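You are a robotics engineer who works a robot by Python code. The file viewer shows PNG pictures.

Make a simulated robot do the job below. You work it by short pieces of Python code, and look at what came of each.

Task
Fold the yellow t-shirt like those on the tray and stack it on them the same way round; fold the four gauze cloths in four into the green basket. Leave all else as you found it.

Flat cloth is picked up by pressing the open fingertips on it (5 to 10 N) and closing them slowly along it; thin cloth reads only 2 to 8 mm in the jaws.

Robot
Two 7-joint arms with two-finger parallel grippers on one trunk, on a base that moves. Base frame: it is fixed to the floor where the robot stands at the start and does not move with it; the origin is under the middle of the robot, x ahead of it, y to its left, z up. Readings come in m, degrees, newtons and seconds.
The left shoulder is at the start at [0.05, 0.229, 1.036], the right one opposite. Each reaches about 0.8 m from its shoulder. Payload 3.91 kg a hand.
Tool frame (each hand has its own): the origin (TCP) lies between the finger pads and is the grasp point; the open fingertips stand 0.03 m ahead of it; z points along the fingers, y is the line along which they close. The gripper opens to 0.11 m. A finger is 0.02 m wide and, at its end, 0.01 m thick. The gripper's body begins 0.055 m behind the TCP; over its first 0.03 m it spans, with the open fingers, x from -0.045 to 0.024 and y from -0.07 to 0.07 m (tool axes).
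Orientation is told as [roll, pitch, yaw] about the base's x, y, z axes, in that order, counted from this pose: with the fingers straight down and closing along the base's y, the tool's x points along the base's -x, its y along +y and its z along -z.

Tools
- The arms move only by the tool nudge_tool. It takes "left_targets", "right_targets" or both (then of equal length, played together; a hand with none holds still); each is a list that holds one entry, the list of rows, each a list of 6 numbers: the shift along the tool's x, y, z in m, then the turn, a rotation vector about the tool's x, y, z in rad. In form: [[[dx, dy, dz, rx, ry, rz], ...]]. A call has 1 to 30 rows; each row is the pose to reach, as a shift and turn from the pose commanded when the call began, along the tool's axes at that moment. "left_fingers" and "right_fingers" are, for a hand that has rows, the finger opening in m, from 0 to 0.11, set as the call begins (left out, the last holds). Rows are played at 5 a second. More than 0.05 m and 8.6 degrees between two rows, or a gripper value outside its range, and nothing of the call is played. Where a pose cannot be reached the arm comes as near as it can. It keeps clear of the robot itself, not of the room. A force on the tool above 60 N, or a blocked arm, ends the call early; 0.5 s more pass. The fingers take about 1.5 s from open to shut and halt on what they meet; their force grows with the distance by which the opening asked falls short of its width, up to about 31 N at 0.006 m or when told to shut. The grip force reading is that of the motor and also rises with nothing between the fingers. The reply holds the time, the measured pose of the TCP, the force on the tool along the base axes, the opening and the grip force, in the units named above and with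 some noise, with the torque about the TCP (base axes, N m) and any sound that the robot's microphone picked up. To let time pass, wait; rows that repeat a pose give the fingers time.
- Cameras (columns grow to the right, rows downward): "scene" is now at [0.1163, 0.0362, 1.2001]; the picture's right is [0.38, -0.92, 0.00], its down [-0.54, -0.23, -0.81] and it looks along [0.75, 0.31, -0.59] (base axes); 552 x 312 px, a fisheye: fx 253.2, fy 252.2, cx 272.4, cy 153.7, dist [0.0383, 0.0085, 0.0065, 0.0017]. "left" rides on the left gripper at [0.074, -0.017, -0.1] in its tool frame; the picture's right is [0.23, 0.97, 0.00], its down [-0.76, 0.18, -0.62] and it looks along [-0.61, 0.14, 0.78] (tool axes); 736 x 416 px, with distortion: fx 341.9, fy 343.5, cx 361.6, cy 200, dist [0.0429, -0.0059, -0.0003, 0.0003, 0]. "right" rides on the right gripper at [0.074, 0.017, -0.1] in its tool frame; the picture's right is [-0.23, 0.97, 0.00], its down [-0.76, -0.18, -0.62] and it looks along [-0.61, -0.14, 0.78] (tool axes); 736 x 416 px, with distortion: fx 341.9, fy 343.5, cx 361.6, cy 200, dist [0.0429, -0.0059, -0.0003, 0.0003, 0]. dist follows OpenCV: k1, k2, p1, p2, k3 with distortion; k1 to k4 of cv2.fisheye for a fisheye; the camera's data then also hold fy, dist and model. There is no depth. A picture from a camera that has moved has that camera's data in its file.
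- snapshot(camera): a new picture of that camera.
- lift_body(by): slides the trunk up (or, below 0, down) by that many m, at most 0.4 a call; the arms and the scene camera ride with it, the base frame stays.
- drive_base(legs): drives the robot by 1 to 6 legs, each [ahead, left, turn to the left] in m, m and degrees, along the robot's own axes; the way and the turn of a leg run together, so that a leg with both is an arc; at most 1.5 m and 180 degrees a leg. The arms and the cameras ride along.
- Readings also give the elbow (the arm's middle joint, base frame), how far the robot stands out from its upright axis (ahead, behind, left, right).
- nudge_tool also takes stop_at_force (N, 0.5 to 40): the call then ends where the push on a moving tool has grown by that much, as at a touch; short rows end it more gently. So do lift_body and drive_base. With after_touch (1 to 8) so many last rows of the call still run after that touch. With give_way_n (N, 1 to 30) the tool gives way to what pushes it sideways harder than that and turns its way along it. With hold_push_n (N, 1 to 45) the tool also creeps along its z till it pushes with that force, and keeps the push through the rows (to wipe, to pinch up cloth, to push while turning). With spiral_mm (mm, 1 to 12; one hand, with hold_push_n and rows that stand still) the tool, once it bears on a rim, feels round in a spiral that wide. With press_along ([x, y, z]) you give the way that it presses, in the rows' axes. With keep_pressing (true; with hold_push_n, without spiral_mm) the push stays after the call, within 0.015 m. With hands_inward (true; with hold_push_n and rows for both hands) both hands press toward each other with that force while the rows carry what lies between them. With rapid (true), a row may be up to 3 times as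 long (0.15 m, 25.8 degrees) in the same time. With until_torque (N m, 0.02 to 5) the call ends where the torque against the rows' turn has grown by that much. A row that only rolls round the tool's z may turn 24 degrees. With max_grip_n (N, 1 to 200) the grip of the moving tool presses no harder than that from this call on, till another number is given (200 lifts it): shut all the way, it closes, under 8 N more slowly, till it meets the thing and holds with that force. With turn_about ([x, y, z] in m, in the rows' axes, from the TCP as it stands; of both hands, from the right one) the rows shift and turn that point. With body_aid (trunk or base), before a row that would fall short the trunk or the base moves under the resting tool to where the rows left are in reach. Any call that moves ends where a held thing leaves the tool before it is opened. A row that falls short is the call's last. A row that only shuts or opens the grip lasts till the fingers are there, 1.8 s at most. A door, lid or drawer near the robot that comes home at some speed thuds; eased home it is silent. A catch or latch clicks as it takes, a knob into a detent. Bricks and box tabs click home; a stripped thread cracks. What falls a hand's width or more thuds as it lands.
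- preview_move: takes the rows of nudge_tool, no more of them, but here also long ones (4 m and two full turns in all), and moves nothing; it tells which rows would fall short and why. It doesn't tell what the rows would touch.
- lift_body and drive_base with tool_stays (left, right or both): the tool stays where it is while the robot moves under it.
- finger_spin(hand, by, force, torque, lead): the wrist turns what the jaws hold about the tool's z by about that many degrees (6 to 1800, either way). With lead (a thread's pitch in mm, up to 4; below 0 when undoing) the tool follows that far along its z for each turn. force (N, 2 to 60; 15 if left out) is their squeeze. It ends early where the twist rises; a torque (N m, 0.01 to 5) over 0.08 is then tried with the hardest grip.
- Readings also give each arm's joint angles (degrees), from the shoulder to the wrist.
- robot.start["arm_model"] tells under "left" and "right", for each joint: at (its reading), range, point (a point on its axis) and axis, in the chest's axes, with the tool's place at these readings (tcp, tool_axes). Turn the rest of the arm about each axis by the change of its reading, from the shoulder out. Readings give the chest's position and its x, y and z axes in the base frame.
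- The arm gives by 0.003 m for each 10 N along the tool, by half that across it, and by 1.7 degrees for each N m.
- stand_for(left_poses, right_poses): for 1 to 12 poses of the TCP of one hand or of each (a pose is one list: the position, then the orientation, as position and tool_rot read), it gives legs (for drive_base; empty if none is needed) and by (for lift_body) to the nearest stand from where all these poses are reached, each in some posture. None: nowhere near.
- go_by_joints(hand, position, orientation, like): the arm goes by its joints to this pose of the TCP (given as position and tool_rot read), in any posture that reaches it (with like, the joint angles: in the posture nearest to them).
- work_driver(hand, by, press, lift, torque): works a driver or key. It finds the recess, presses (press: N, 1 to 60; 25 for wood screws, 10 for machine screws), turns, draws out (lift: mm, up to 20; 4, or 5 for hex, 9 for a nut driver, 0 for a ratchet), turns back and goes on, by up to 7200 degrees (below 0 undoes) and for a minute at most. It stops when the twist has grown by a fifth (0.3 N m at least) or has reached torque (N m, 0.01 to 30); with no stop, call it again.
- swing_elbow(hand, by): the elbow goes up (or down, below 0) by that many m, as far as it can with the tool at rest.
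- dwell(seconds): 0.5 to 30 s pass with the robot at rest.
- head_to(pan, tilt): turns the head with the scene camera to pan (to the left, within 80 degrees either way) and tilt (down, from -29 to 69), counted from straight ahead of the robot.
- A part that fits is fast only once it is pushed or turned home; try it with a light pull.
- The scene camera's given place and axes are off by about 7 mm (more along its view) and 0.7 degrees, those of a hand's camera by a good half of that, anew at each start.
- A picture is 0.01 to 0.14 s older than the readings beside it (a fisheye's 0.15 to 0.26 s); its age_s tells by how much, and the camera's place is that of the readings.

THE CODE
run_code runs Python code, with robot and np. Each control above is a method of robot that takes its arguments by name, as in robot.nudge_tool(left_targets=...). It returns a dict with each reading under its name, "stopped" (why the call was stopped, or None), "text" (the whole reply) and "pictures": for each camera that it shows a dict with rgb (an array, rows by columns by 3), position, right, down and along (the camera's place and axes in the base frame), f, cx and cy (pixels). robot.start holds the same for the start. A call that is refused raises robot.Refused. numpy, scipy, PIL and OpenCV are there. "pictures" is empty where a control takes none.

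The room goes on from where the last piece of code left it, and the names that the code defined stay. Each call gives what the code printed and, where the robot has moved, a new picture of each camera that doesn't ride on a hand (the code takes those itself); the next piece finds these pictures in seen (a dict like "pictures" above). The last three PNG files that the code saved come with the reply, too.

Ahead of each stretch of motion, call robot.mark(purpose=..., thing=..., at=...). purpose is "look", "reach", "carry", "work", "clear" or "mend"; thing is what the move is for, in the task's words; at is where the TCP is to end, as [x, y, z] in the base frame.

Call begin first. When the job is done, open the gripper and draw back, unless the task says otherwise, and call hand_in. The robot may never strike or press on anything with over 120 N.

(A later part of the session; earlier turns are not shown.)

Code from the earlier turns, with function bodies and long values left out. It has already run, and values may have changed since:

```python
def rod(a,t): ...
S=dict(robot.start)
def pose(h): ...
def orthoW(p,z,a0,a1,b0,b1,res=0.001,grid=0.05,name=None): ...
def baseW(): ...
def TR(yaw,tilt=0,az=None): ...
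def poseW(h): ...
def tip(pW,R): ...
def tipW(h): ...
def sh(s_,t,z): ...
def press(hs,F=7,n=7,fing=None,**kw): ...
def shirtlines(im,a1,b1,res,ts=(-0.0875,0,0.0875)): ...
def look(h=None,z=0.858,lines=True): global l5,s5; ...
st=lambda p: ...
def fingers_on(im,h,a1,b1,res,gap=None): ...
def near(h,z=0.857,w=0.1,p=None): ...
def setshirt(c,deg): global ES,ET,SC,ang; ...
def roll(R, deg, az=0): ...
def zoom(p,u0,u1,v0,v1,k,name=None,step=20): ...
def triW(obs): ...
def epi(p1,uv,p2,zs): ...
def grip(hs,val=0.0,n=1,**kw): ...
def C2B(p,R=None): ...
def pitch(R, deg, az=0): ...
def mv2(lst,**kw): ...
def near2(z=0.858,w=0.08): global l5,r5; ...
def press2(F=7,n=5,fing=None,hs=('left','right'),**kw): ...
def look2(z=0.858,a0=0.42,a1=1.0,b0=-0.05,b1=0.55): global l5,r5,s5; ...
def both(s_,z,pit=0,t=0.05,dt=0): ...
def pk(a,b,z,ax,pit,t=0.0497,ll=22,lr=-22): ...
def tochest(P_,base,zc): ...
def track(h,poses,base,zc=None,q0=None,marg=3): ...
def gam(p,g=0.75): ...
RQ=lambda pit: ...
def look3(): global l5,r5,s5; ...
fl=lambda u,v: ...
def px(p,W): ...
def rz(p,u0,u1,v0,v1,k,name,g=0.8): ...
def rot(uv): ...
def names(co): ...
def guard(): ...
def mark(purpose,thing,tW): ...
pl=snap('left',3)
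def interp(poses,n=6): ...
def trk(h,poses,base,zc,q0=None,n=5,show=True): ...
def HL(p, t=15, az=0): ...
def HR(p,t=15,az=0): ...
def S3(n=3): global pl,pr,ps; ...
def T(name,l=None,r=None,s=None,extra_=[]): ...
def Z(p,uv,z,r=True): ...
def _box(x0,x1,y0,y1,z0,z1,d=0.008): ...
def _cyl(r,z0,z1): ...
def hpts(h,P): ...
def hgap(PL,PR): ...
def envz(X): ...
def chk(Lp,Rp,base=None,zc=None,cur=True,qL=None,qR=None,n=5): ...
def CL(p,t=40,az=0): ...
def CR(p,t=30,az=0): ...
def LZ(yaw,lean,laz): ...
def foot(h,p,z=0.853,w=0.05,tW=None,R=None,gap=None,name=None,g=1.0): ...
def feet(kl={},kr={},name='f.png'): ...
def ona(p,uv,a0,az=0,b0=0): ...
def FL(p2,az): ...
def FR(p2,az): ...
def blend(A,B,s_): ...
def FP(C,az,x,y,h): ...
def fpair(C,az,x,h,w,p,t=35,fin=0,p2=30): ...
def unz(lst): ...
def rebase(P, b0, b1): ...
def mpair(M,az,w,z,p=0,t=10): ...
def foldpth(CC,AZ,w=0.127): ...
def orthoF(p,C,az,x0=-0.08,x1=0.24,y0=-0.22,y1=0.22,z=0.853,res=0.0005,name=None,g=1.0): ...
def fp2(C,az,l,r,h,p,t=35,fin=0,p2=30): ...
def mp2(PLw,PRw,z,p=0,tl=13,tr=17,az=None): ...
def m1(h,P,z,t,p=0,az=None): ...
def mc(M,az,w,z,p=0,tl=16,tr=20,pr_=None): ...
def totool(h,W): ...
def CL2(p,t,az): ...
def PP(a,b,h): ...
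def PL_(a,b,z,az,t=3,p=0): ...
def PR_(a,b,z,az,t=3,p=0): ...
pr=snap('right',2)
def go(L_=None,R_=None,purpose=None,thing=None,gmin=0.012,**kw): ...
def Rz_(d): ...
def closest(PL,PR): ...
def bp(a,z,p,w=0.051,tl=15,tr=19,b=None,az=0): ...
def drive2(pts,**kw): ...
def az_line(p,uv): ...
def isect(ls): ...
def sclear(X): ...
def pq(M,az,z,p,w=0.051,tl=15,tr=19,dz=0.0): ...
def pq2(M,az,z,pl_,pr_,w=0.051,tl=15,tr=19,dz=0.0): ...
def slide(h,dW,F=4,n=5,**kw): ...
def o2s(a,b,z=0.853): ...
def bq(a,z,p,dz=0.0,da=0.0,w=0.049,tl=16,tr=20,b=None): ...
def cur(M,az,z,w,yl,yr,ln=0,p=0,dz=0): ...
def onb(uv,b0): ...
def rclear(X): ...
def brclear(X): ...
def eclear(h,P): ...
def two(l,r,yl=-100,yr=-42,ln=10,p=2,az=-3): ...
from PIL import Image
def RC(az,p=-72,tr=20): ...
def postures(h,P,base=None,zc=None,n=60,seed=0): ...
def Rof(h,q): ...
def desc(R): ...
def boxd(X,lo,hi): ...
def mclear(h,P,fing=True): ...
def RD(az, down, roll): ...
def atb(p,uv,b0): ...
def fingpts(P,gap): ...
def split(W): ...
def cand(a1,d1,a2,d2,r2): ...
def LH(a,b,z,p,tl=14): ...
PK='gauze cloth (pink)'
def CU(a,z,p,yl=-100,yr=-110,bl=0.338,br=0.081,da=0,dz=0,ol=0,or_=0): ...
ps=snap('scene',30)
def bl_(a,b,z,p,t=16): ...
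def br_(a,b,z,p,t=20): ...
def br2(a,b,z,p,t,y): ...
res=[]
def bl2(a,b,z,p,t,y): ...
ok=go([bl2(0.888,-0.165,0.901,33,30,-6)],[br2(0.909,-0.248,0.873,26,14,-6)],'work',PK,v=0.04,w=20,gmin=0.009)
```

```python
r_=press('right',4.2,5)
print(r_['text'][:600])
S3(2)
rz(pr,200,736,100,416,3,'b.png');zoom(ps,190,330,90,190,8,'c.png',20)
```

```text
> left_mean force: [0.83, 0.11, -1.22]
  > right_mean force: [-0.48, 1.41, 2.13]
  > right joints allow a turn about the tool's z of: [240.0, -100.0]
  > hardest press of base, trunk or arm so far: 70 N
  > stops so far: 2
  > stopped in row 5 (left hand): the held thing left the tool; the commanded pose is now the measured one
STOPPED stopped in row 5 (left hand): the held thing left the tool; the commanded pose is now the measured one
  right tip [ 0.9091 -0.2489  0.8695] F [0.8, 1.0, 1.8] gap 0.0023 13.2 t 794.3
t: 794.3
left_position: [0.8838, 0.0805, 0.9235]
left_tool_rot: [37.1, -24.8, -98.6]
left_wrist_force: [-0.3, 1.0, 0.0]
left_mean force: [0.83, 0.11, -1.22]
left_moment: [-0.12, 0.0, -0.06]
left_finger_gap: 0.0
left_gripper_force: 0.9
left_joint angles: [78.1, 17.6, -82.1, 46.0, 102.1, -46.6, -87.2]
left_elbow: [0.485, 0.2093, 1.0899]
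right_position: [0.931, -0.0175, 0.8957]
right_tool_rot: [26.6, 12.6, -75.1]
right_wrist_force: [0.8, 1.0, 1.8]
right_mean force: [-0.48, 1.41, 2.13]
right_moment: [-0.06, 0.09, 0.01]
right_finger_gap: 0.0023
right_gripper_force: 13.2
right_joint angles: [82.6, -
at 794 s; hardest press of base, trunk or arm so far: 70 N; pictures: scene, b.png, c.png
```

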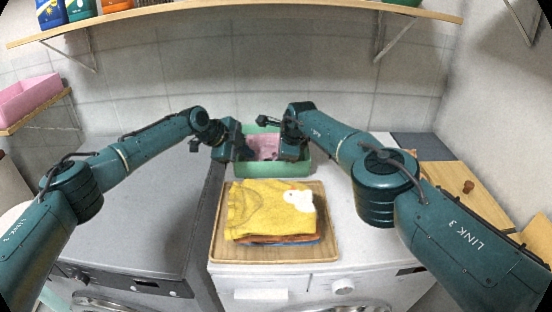

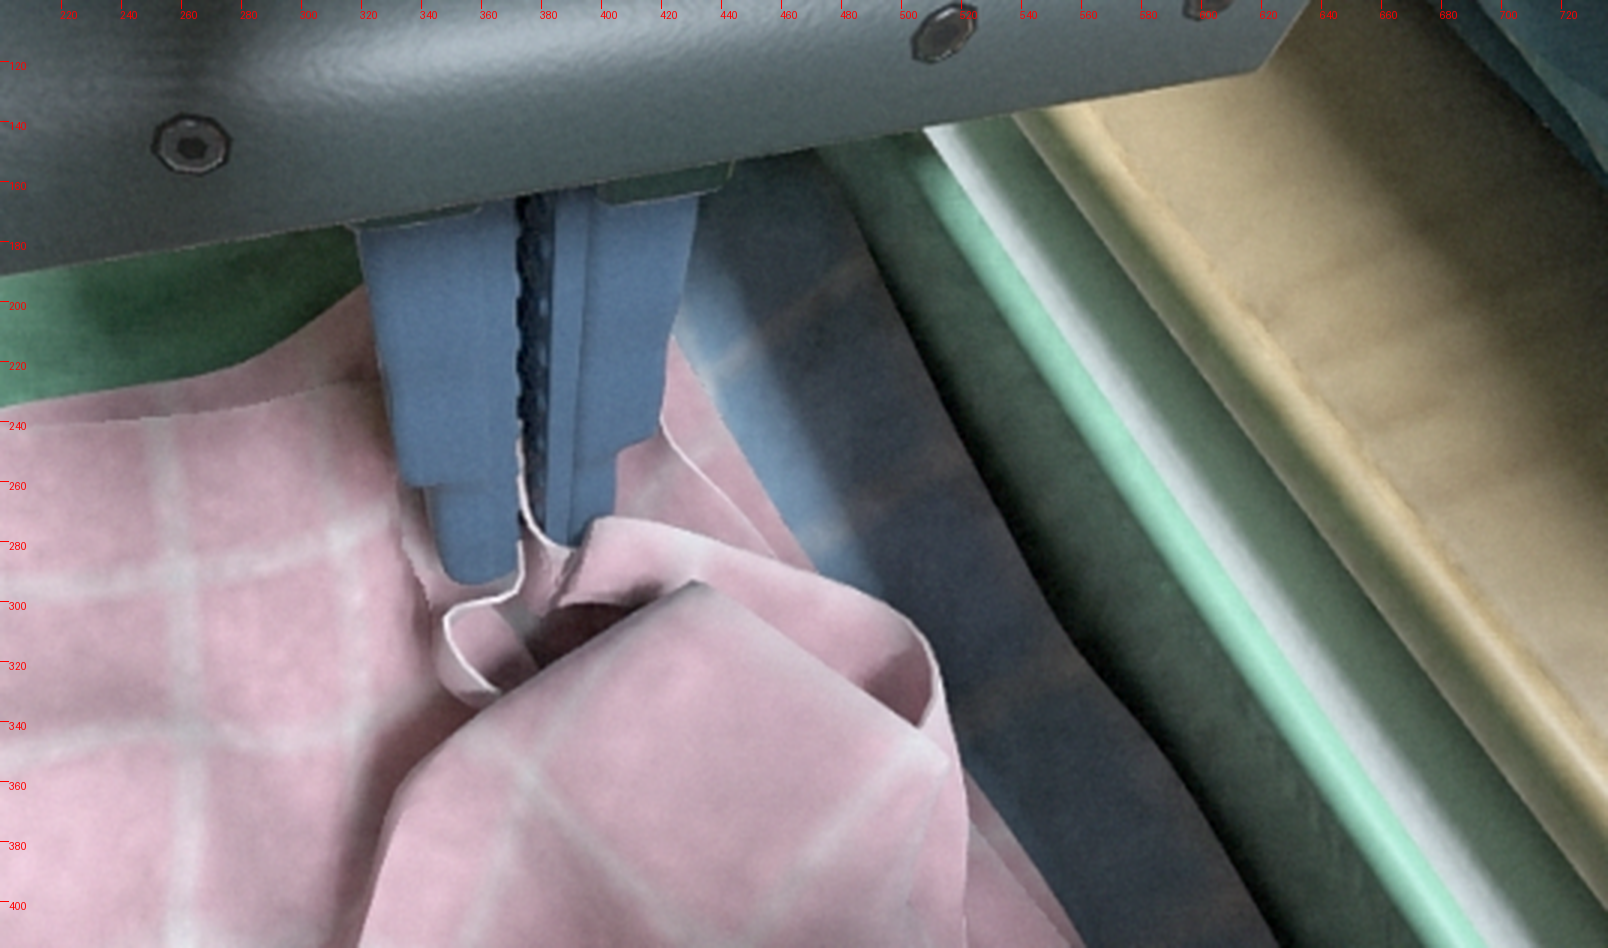

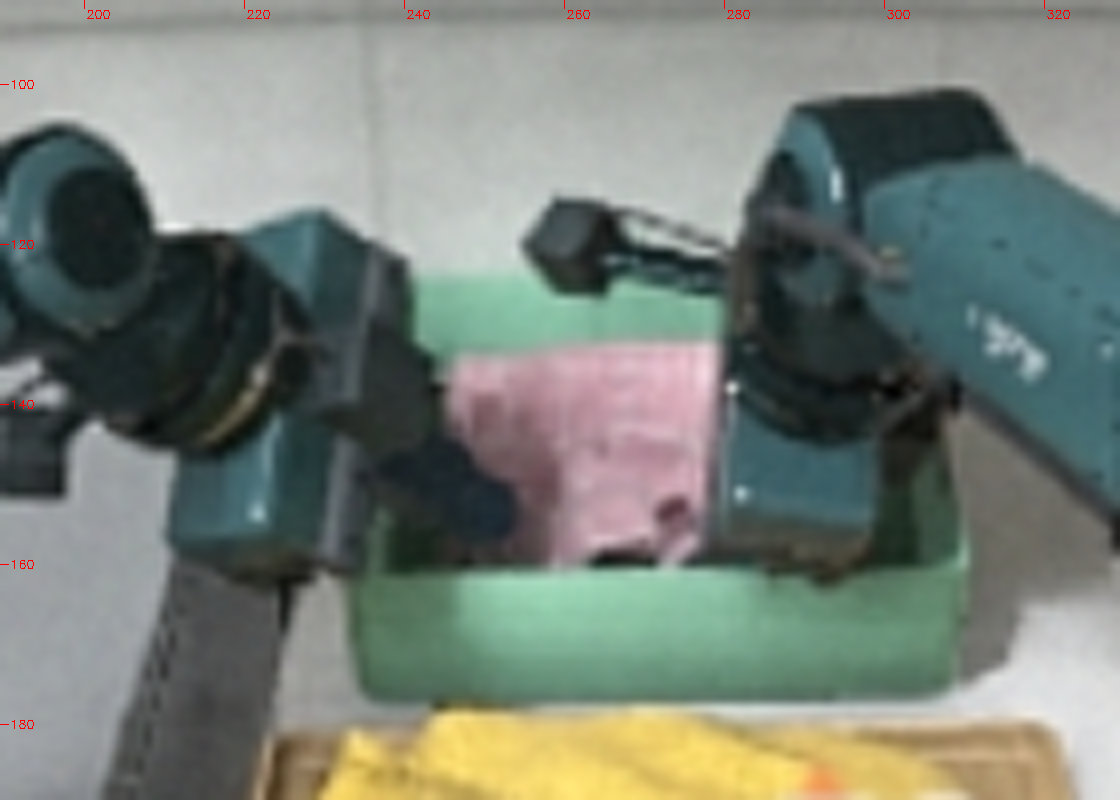

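```python
S3(3)
rz(pl,100,736,100,416,2,'a.png',g=0.7); rz(pr,100,736,100,416,2,'b.png',g=0.7)
a=orthoW(pr,0.876,0.84,1.06,-0.33,-0.11,res=0.0003,grid=0.05); b=orthoW(pl,0.876,0.84,1.06,-0.33,-0.11,res=0.0003,grid=0.05); Image.fromarray(np.hstack([b,a])).save('c.png')
```

```text
at 794 s; hardest press of base, trunk or arm so far: 70 N; pictures: a.png, b.png, c.png
```

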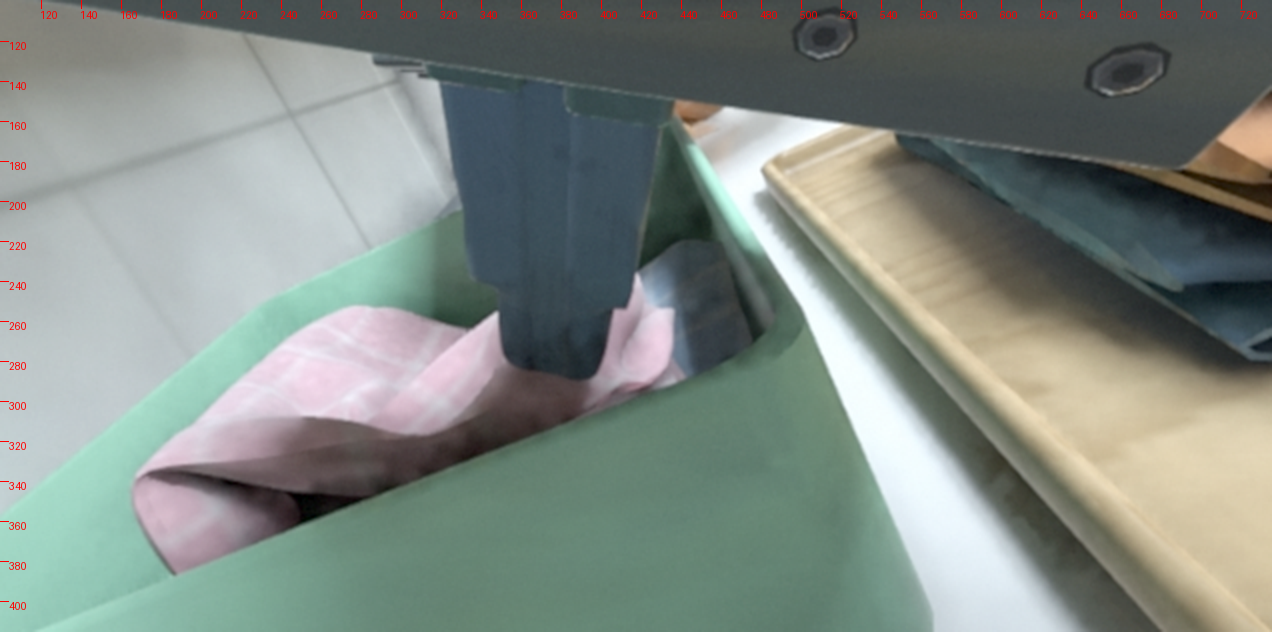

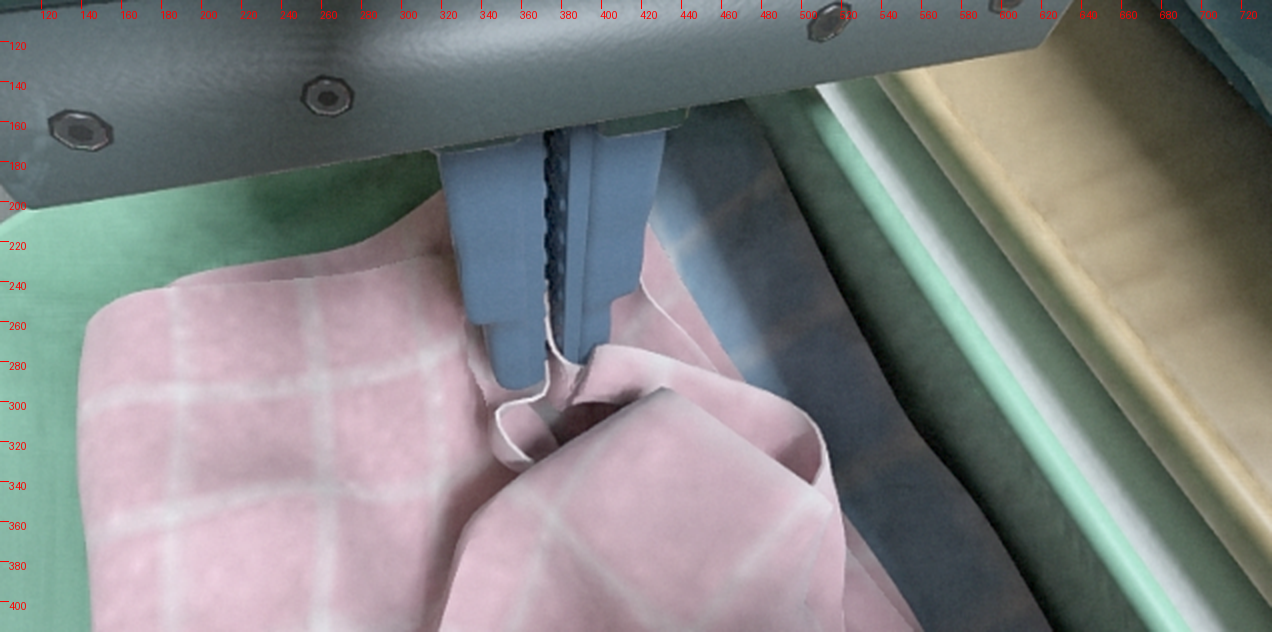

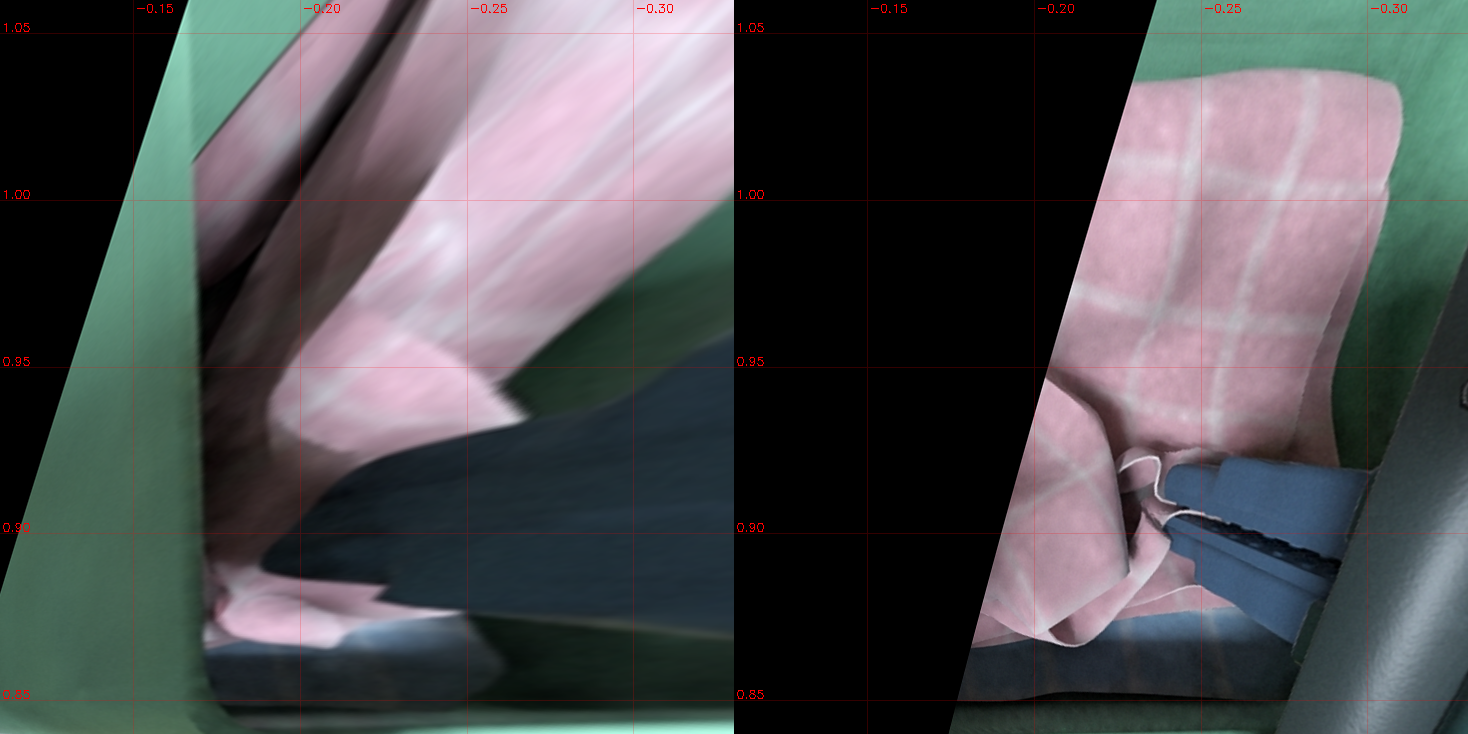

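```python
mark('work',PK,[0.907,-0.276,0.868])
slide('right',(-0.002,-0.027),3.2,7)
S3(3)
rz(pl,100,736,100,416,2,'a.png',g=0.7); rz(pr,100,736,100,416,2,'b.png',g=0.7)
a=orthoW(pr,0.872,0.84,1.06,-0.33,-0.11,res=0.0003,grid=0.05); Image.fromarray(a).save('c.png')
```

```text
right tip [ 0.9076 -0.2746  0.8677] F [0.1, 2.1, 3.0] gap 0.0023 12.8 t 796.1
at 796 s; hardest press of base, trunk or arm so far: 70 N; pictures: scene, a.png, b.png, c.png
```

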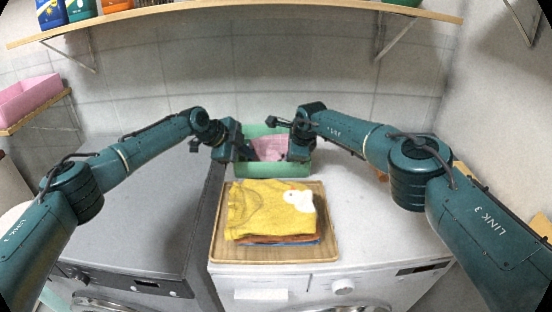

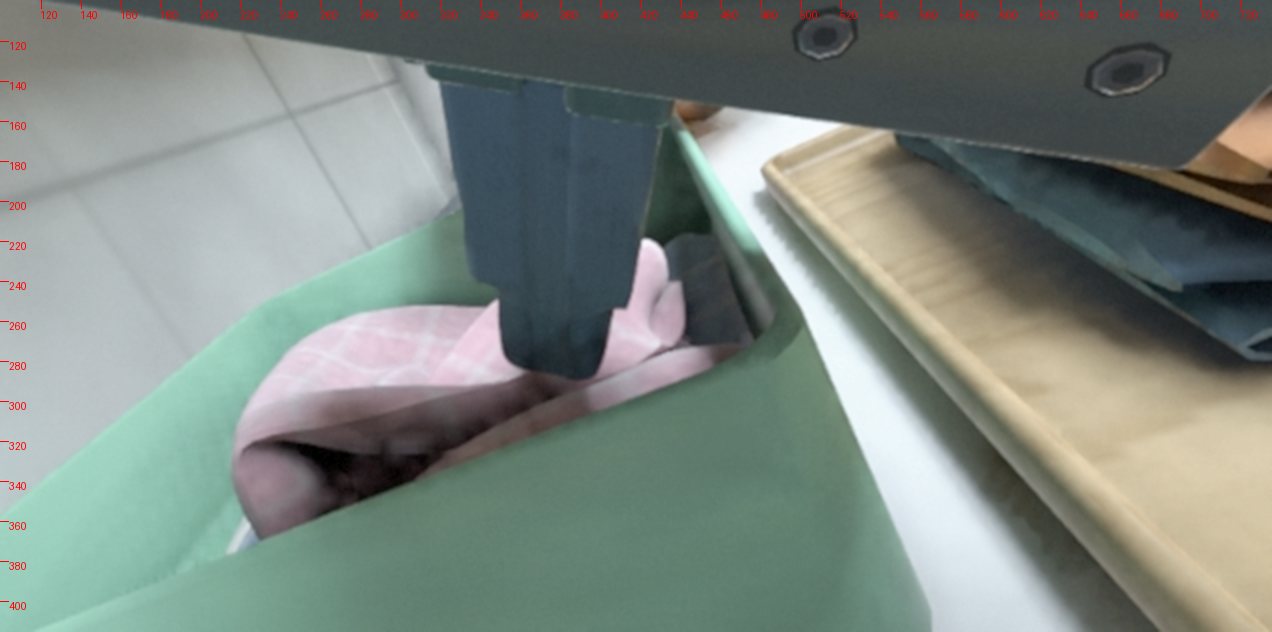

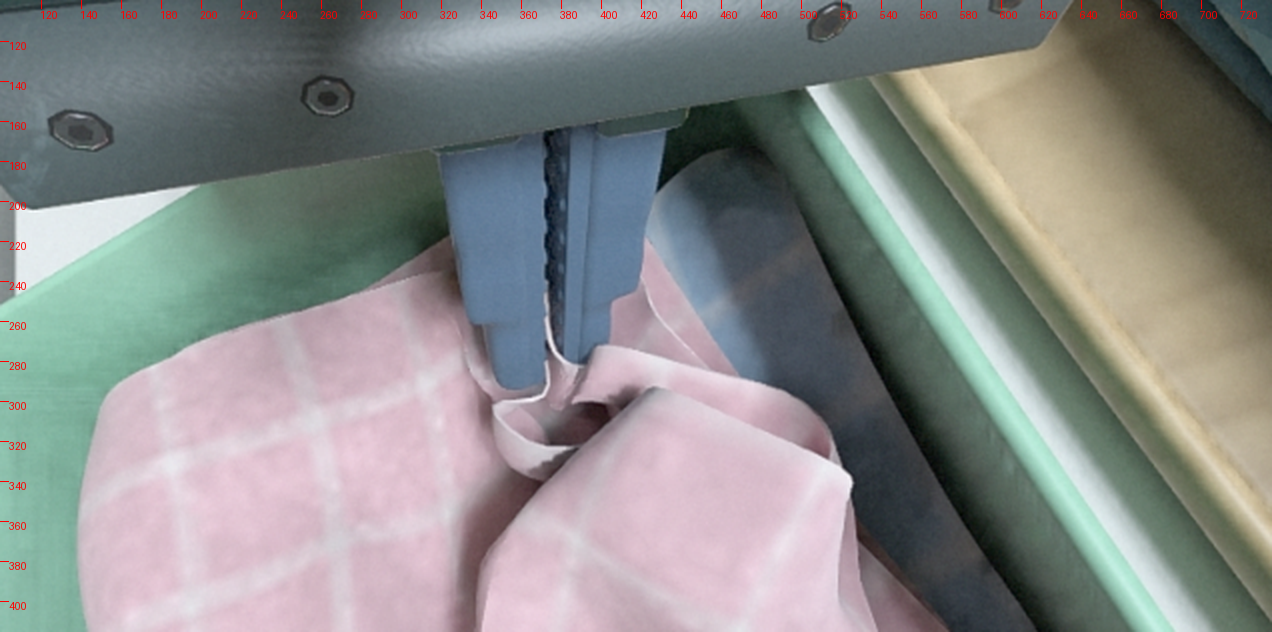

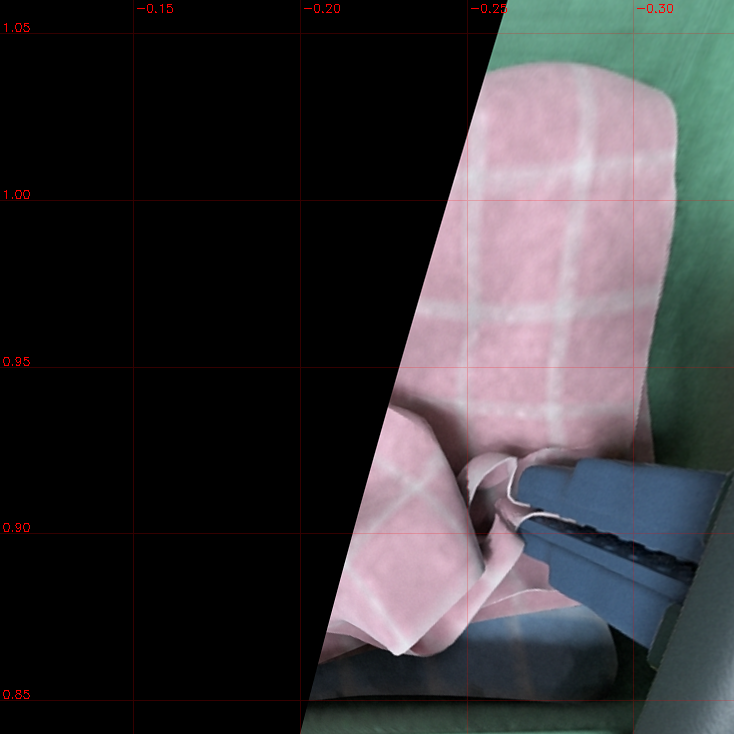

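```python
ok=go([bl2(0.882,-0.168,0.93,30,22,-3),bl2(0.878,-0.172,0.965,24,10,0)],None,'mend',PK,v=0.06,w=25,lf=0.05)
S3(3)
rz(pl,100,736,100,416,2,'a.png',g=0.7); zoom(ps,210,330,100,190,8,'b.png',20)
b=orthoW(pl,0.88,0.84,1.06,-0.33,-0.11,res=0.0003,grid=0.05); a=orthoW(pr,0.88,0.84,1.06,-0.33,-0.11,res=0.0003,grid=0.05);Image.fromarray(np.hstack([b,a])).save('c.png')
```

```text
min gap 0.013 env 0.008 elbR b -0.43
preview 7 rows: every row is in reach
  > left joints allow a turn about the tool's z of: [110.0, -220.0]
  > hardest press of base, trunk or arm so far: 70 N
  > stops so far: 2
  left [0.881, 0.0591, 0.9911] [24.3, -9.3, -79.1] F [-0.3, 0.9, 0.1] gap 0.0496 0.0 q [92.6, 7.8, -93.7, 44.0, 88.2, -64.3, -54.5]
  t 798.6 base [0.2305, -0.1718, 15.1] chest [0.2295, -0.1734, 1.1504]
at 799 s; hardest press of base, trunk or arm so far: 70 N; pictures: scene, a.png, b.png, c.png
```

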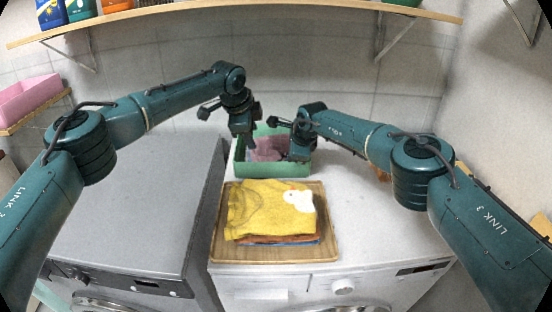

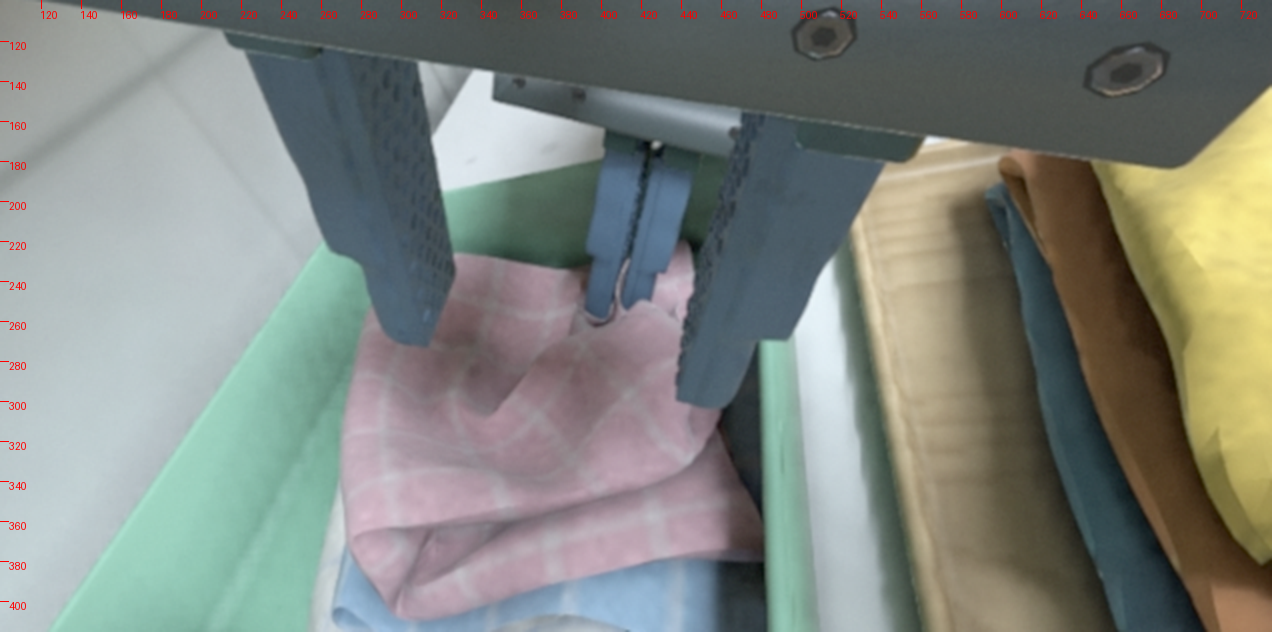

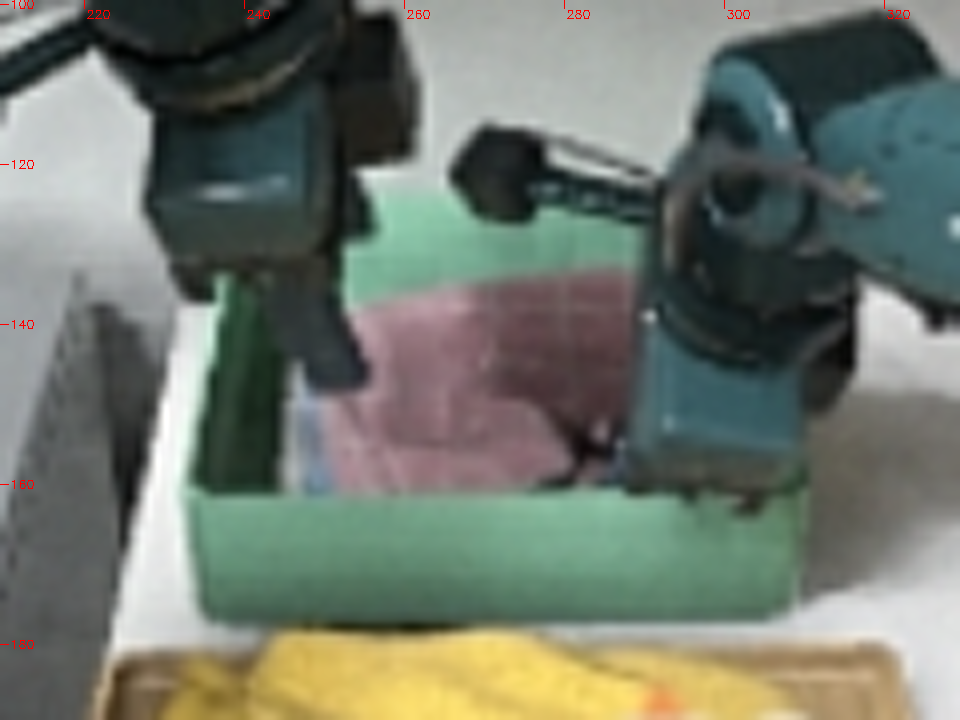

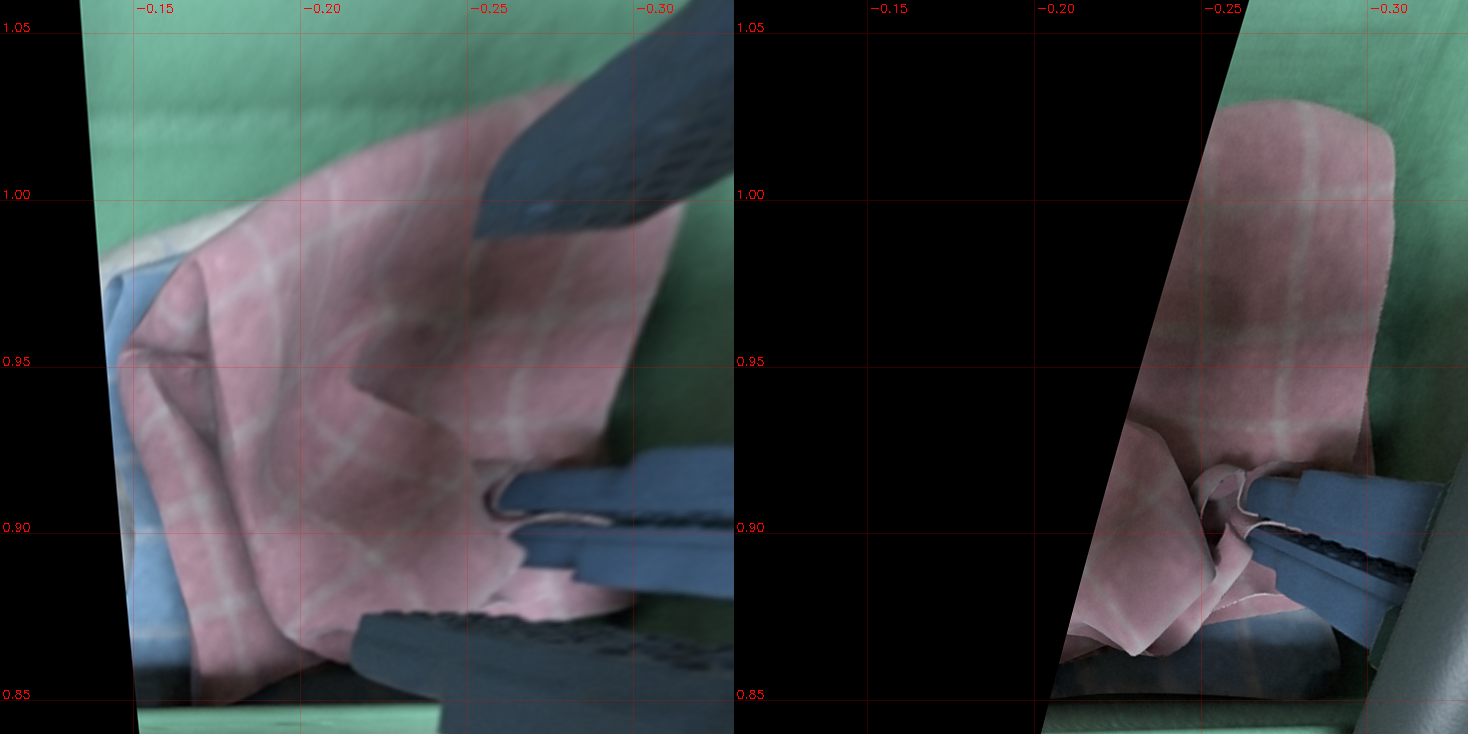

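```python
ok=go(None,[br2(0.907,-0.274,0.876,26,14,-6)],'clear',PK,v=0.02,w=20,rf=0.014,nmin=3,gmin=0.005)
if ok:
    ok=go(None,[br2(0.895,-0.275,0.882,25,14,-6),br2(0.886,-0.277,0.898,24,14,-5),br2(0.876,-0.287,0.935,26,16,-3),br2(0.866,-0.315,0.985,28,18,0)],'clear',PK,v=0.05,w=20,gmin=0.005)
S3(3)
rz(pl,100,736,100,416,2,'a.png',g=0.7); rz(pr,100,736,100,416,2,'b.png',g=0.7)
b=orthoW(pl,0.878,0.84,1.06,-0.33,-0.11,res=0.0003,grid=0.05); a=orthoW(pr,0.878,0.84,1.06,-0.33,-0.11,res=0.0003,grid=0.05);Image.fromarray(np.hstack([b,a])).save('c.png')
```

```text
min gap 0.007 env 0.008 elbR b -0.44
preview 4 rows: every row is in reach
  > right joints allow a turn about the tool's z of: [230.0, -110.0]
  > hardest press of base, trunk or arm so far: 70 N
  > stops so far: 2
  right [0.9354, -0.0437, 0.9013] [26.6, 12.7, -75.0] F [0.5, 0.4, 0.9] gap 0.0142 0.0 q [86.5, -0.1, -109.4, 27.8, -76.3, 48.7, -59.2]
  t 799.6 base [0.2305, -0.1718, 15.1] chest [0.2297, -0.1734, 1.1504]
min gap 0.005 env 0.016 elbR b -0.55
NOT MOVED
0 L 0.000 [93, 8, -94, 44, 88, -64, -54] R 0.000 [87, 1, -110, 30, -77, 48, -58] elbR b -0.44 z 1.13 elbL z 1.16 gap 0.008 env 0.085 0.016
1 L 0.000 [93, 8, -94, 44, 88, -64, -54] R 0.000 [89, 4, -111, 38, -78, 49, -53] elbR b -0.46 z 1.13 elbL z 1.16 gap 0.005 env 0.085 0.017
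2 L 0.000 [93, 8, -94, 44, 88, -64, -54] R 0.000 [92, 7, -111, 43, -78, 50, -52] elbR b -0.47 z 1.14 elbL z 1.16 gap 0.005 env 0.085 0.031
3 L 0.000 [93, 8, -94, 44, 88, -64, -54] R 0.000 [97, 14, -111, 54, -78, 49, -51] elbR b -0.51 z 1.16 elbL z 1.16 gap 0.006 env 0.085 0.038
4 L 0.000 [93, 8, -94, 44, 88, -64, -54] R 0.000 [101, 22, -108, 62, -77, 50, -56] elbR b -0.55 z 1.18 elbL z 1.16 gap 0.029 env 0.085 0.050
at 800 s; hardest press of base, trunk or arm so far: 70 N; pictures: scene, a.png, b.png, c.png
```

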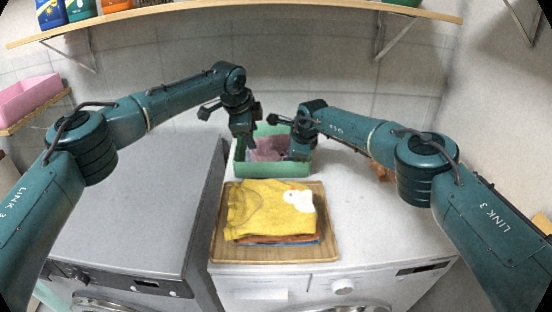

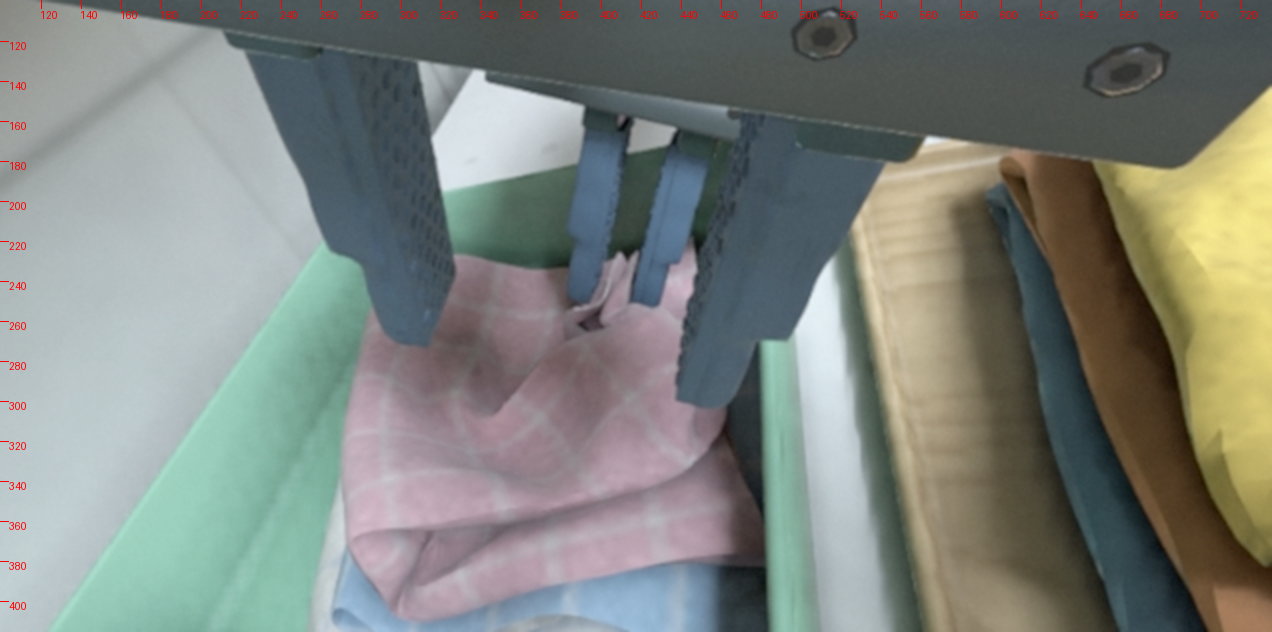

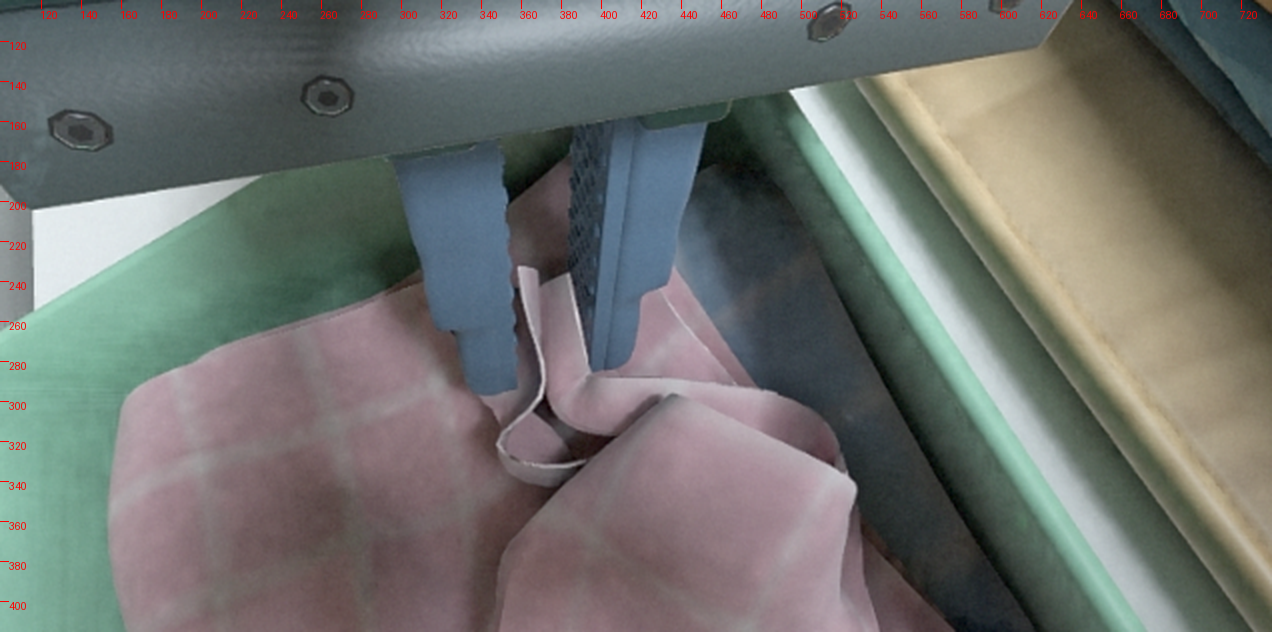

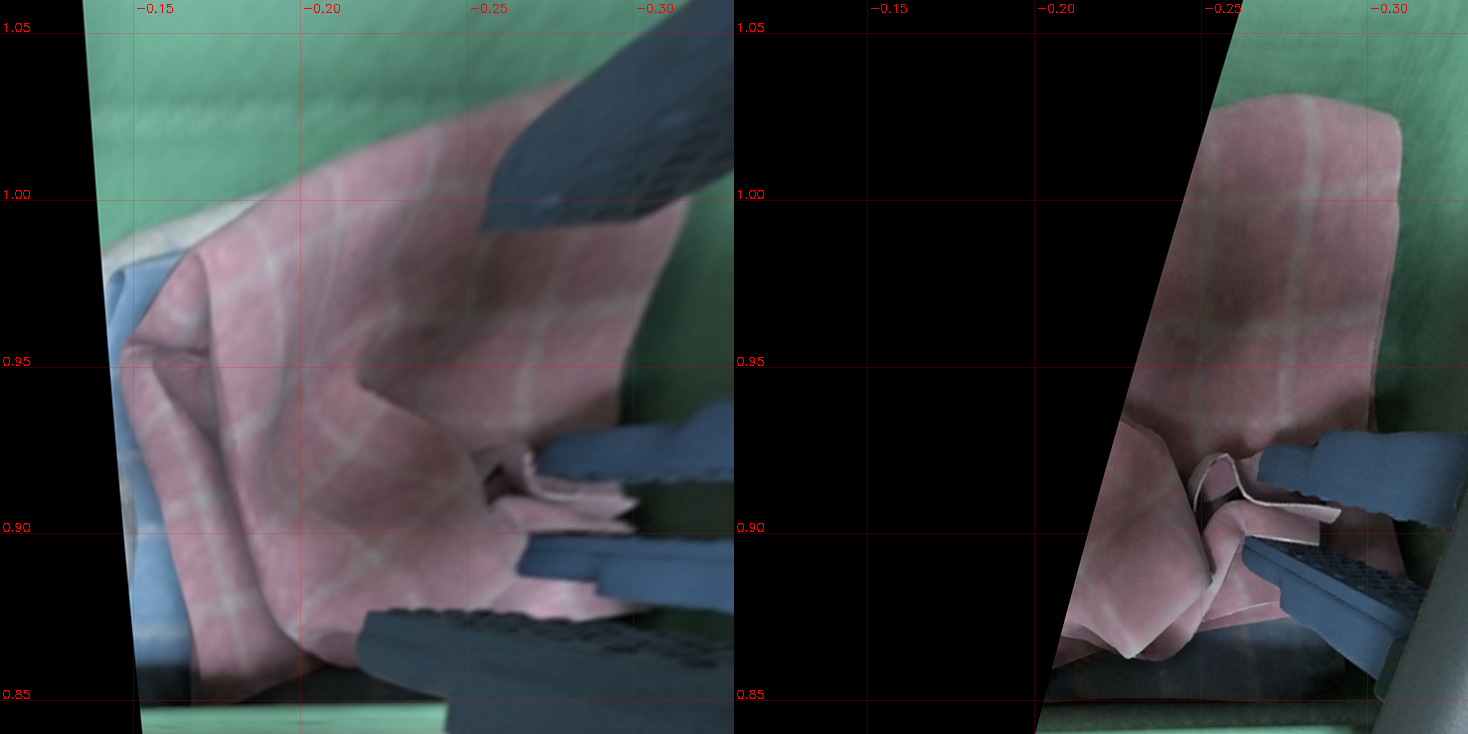

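```python
Lq=[bl2(0.878,-0.163,0.965,24,12,0),bl2(0.878,-0.16,0.965,24,13,0),bl2(0.878,-0.163,0.965,24,12,0),bl2(0.878,-0.175,0.962,24,8,0)]
ok=go(Lq,[br2(0.893,-0.276,0.881,25,14,-6),br2(0.884,-0.278,0.897,24,14,-5),br2(0.875,-0.29,0.935,26,16,-3),br2(0.866,-0.325,0.985,28,18,0)],'clear',PK,v=0.05,w=20,gmin=0.007)
S3(3)
rz(pl,100,736,100,416,2,'a.png',g=0.7); rz(pr,100,736,100,416,2,'b.png',g=0.7)
b=orthoW(pl,0.878,0.84,1.06,-0.33,-0.11,res=0.0003,grid=0.05); a=orthoW(pr,0.878,0.84,1.06,-0.33,-0.11,res=0.0003,grid=0.05);Image.fromarray(np.hstack([b,a])).save('c.png')
```

```text
min gap 0.010 env 0.016 elbR b -0.56
preview 15 rows: every row is in reach
  > left joints allow a turn about the tool's z of: [110.0, -220.0]
  > right joints allow a turn about the tool's z of: [240.0, -110.0]
  > hardest press of base, trunk or arm so far: 70 N
  > stops so far: 2
  left [0.881, 0.056, 0.9894] [24.1, -7.1, -78.4] F [-0.5, 1.1, 0.2] gap 0.0496 0.1 q [93.4, 6.2, -96.0, 43.1, 88.2, -64.9, -53.3]
  right [0.9089, -0.1046, 1.0103] [29.3, 15.4, -66.8] F [0.5, 0.5, 0.3] gap 0.0142 0.1 q [100.9, 22.7, -107.4, 62.4, -77.5, 50.6, -55.9]
  t 803.7 base [0.2305, -0.1718, 15.1] chest [0.2297, -0.1734, 1.1501]
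at 804 s; hardest press of base, trunk or arm so far: 70 N; pictures: scene, a.png, b.png, c.png
```

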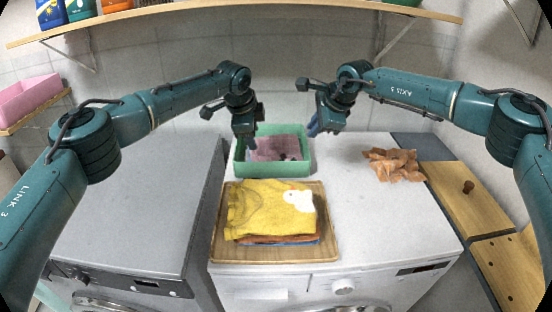

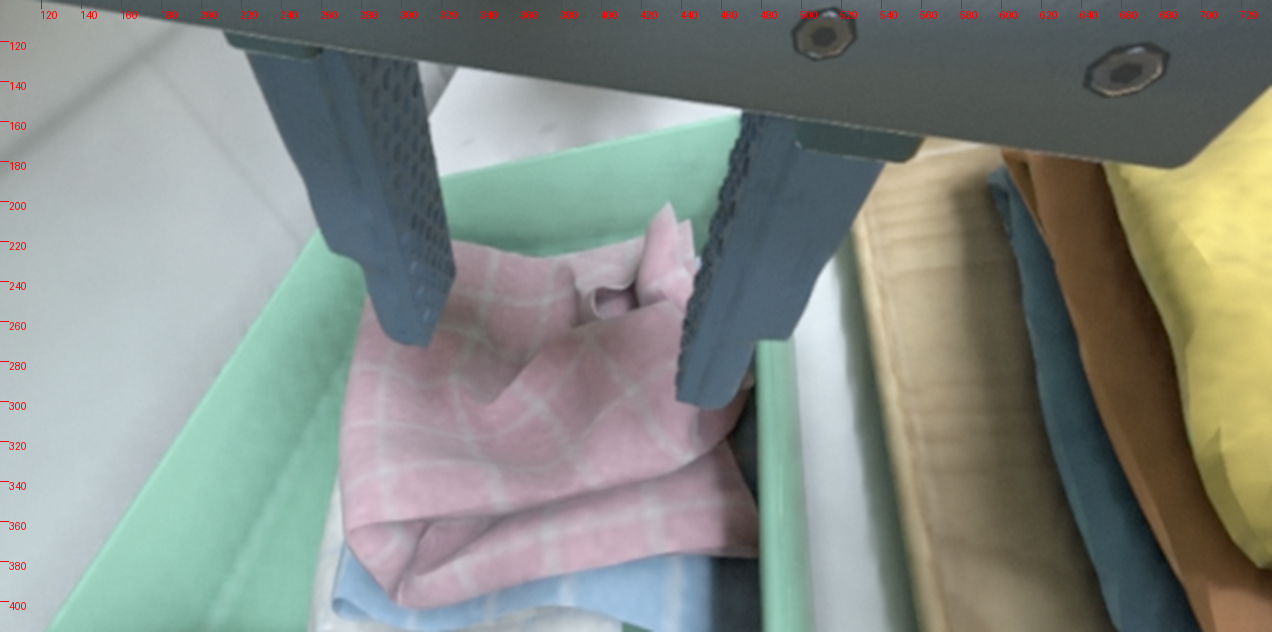

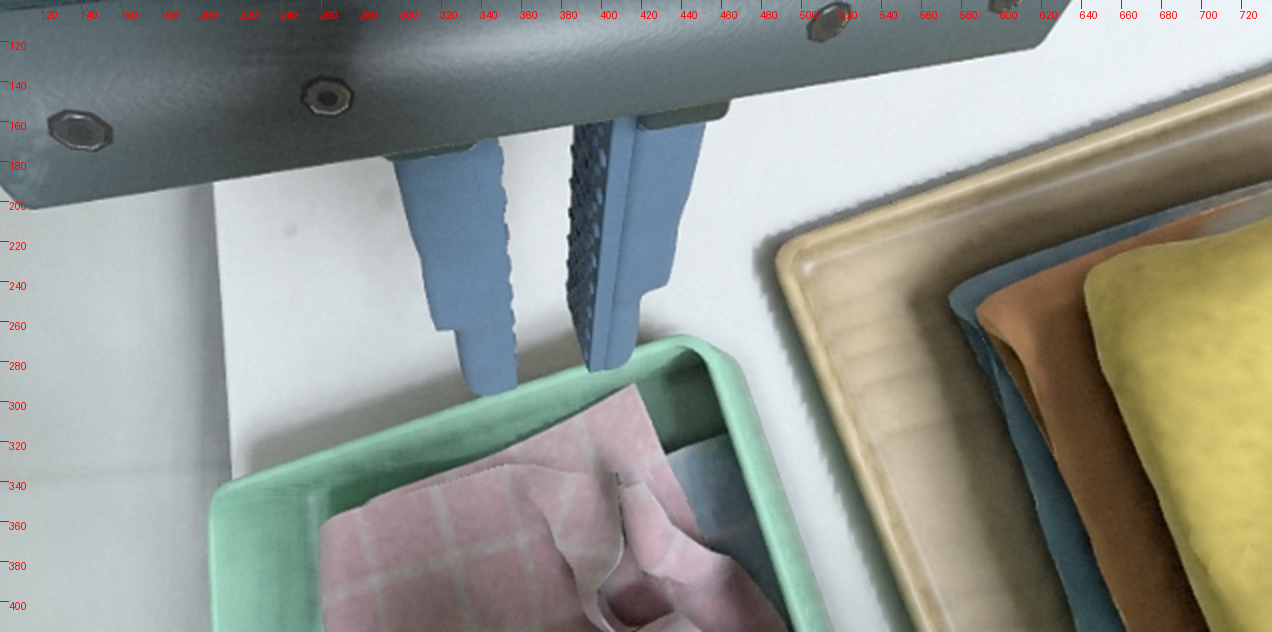

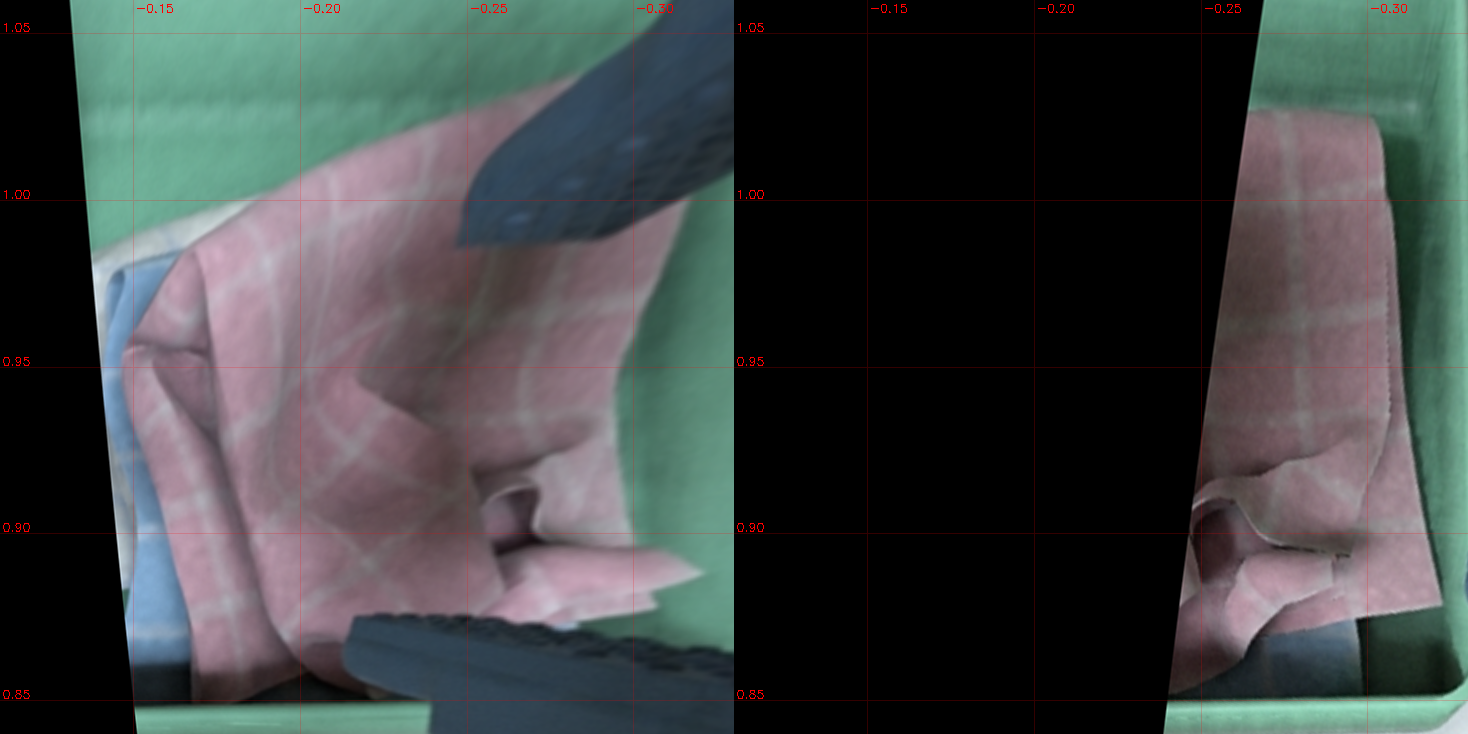

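```python
S3(8)
rz(pl,250,490,180,416,5,'a.png',g=0.7); rz(pr,240,540,260,416,5,'b.png',g=0.7); zoom(ps,230,315,120,180,14,'c.png',10)
```

```text
at 804 s; hardest press of base, trunk or arm so far: 70 N; pictures: a.png, b.png, c.png
```

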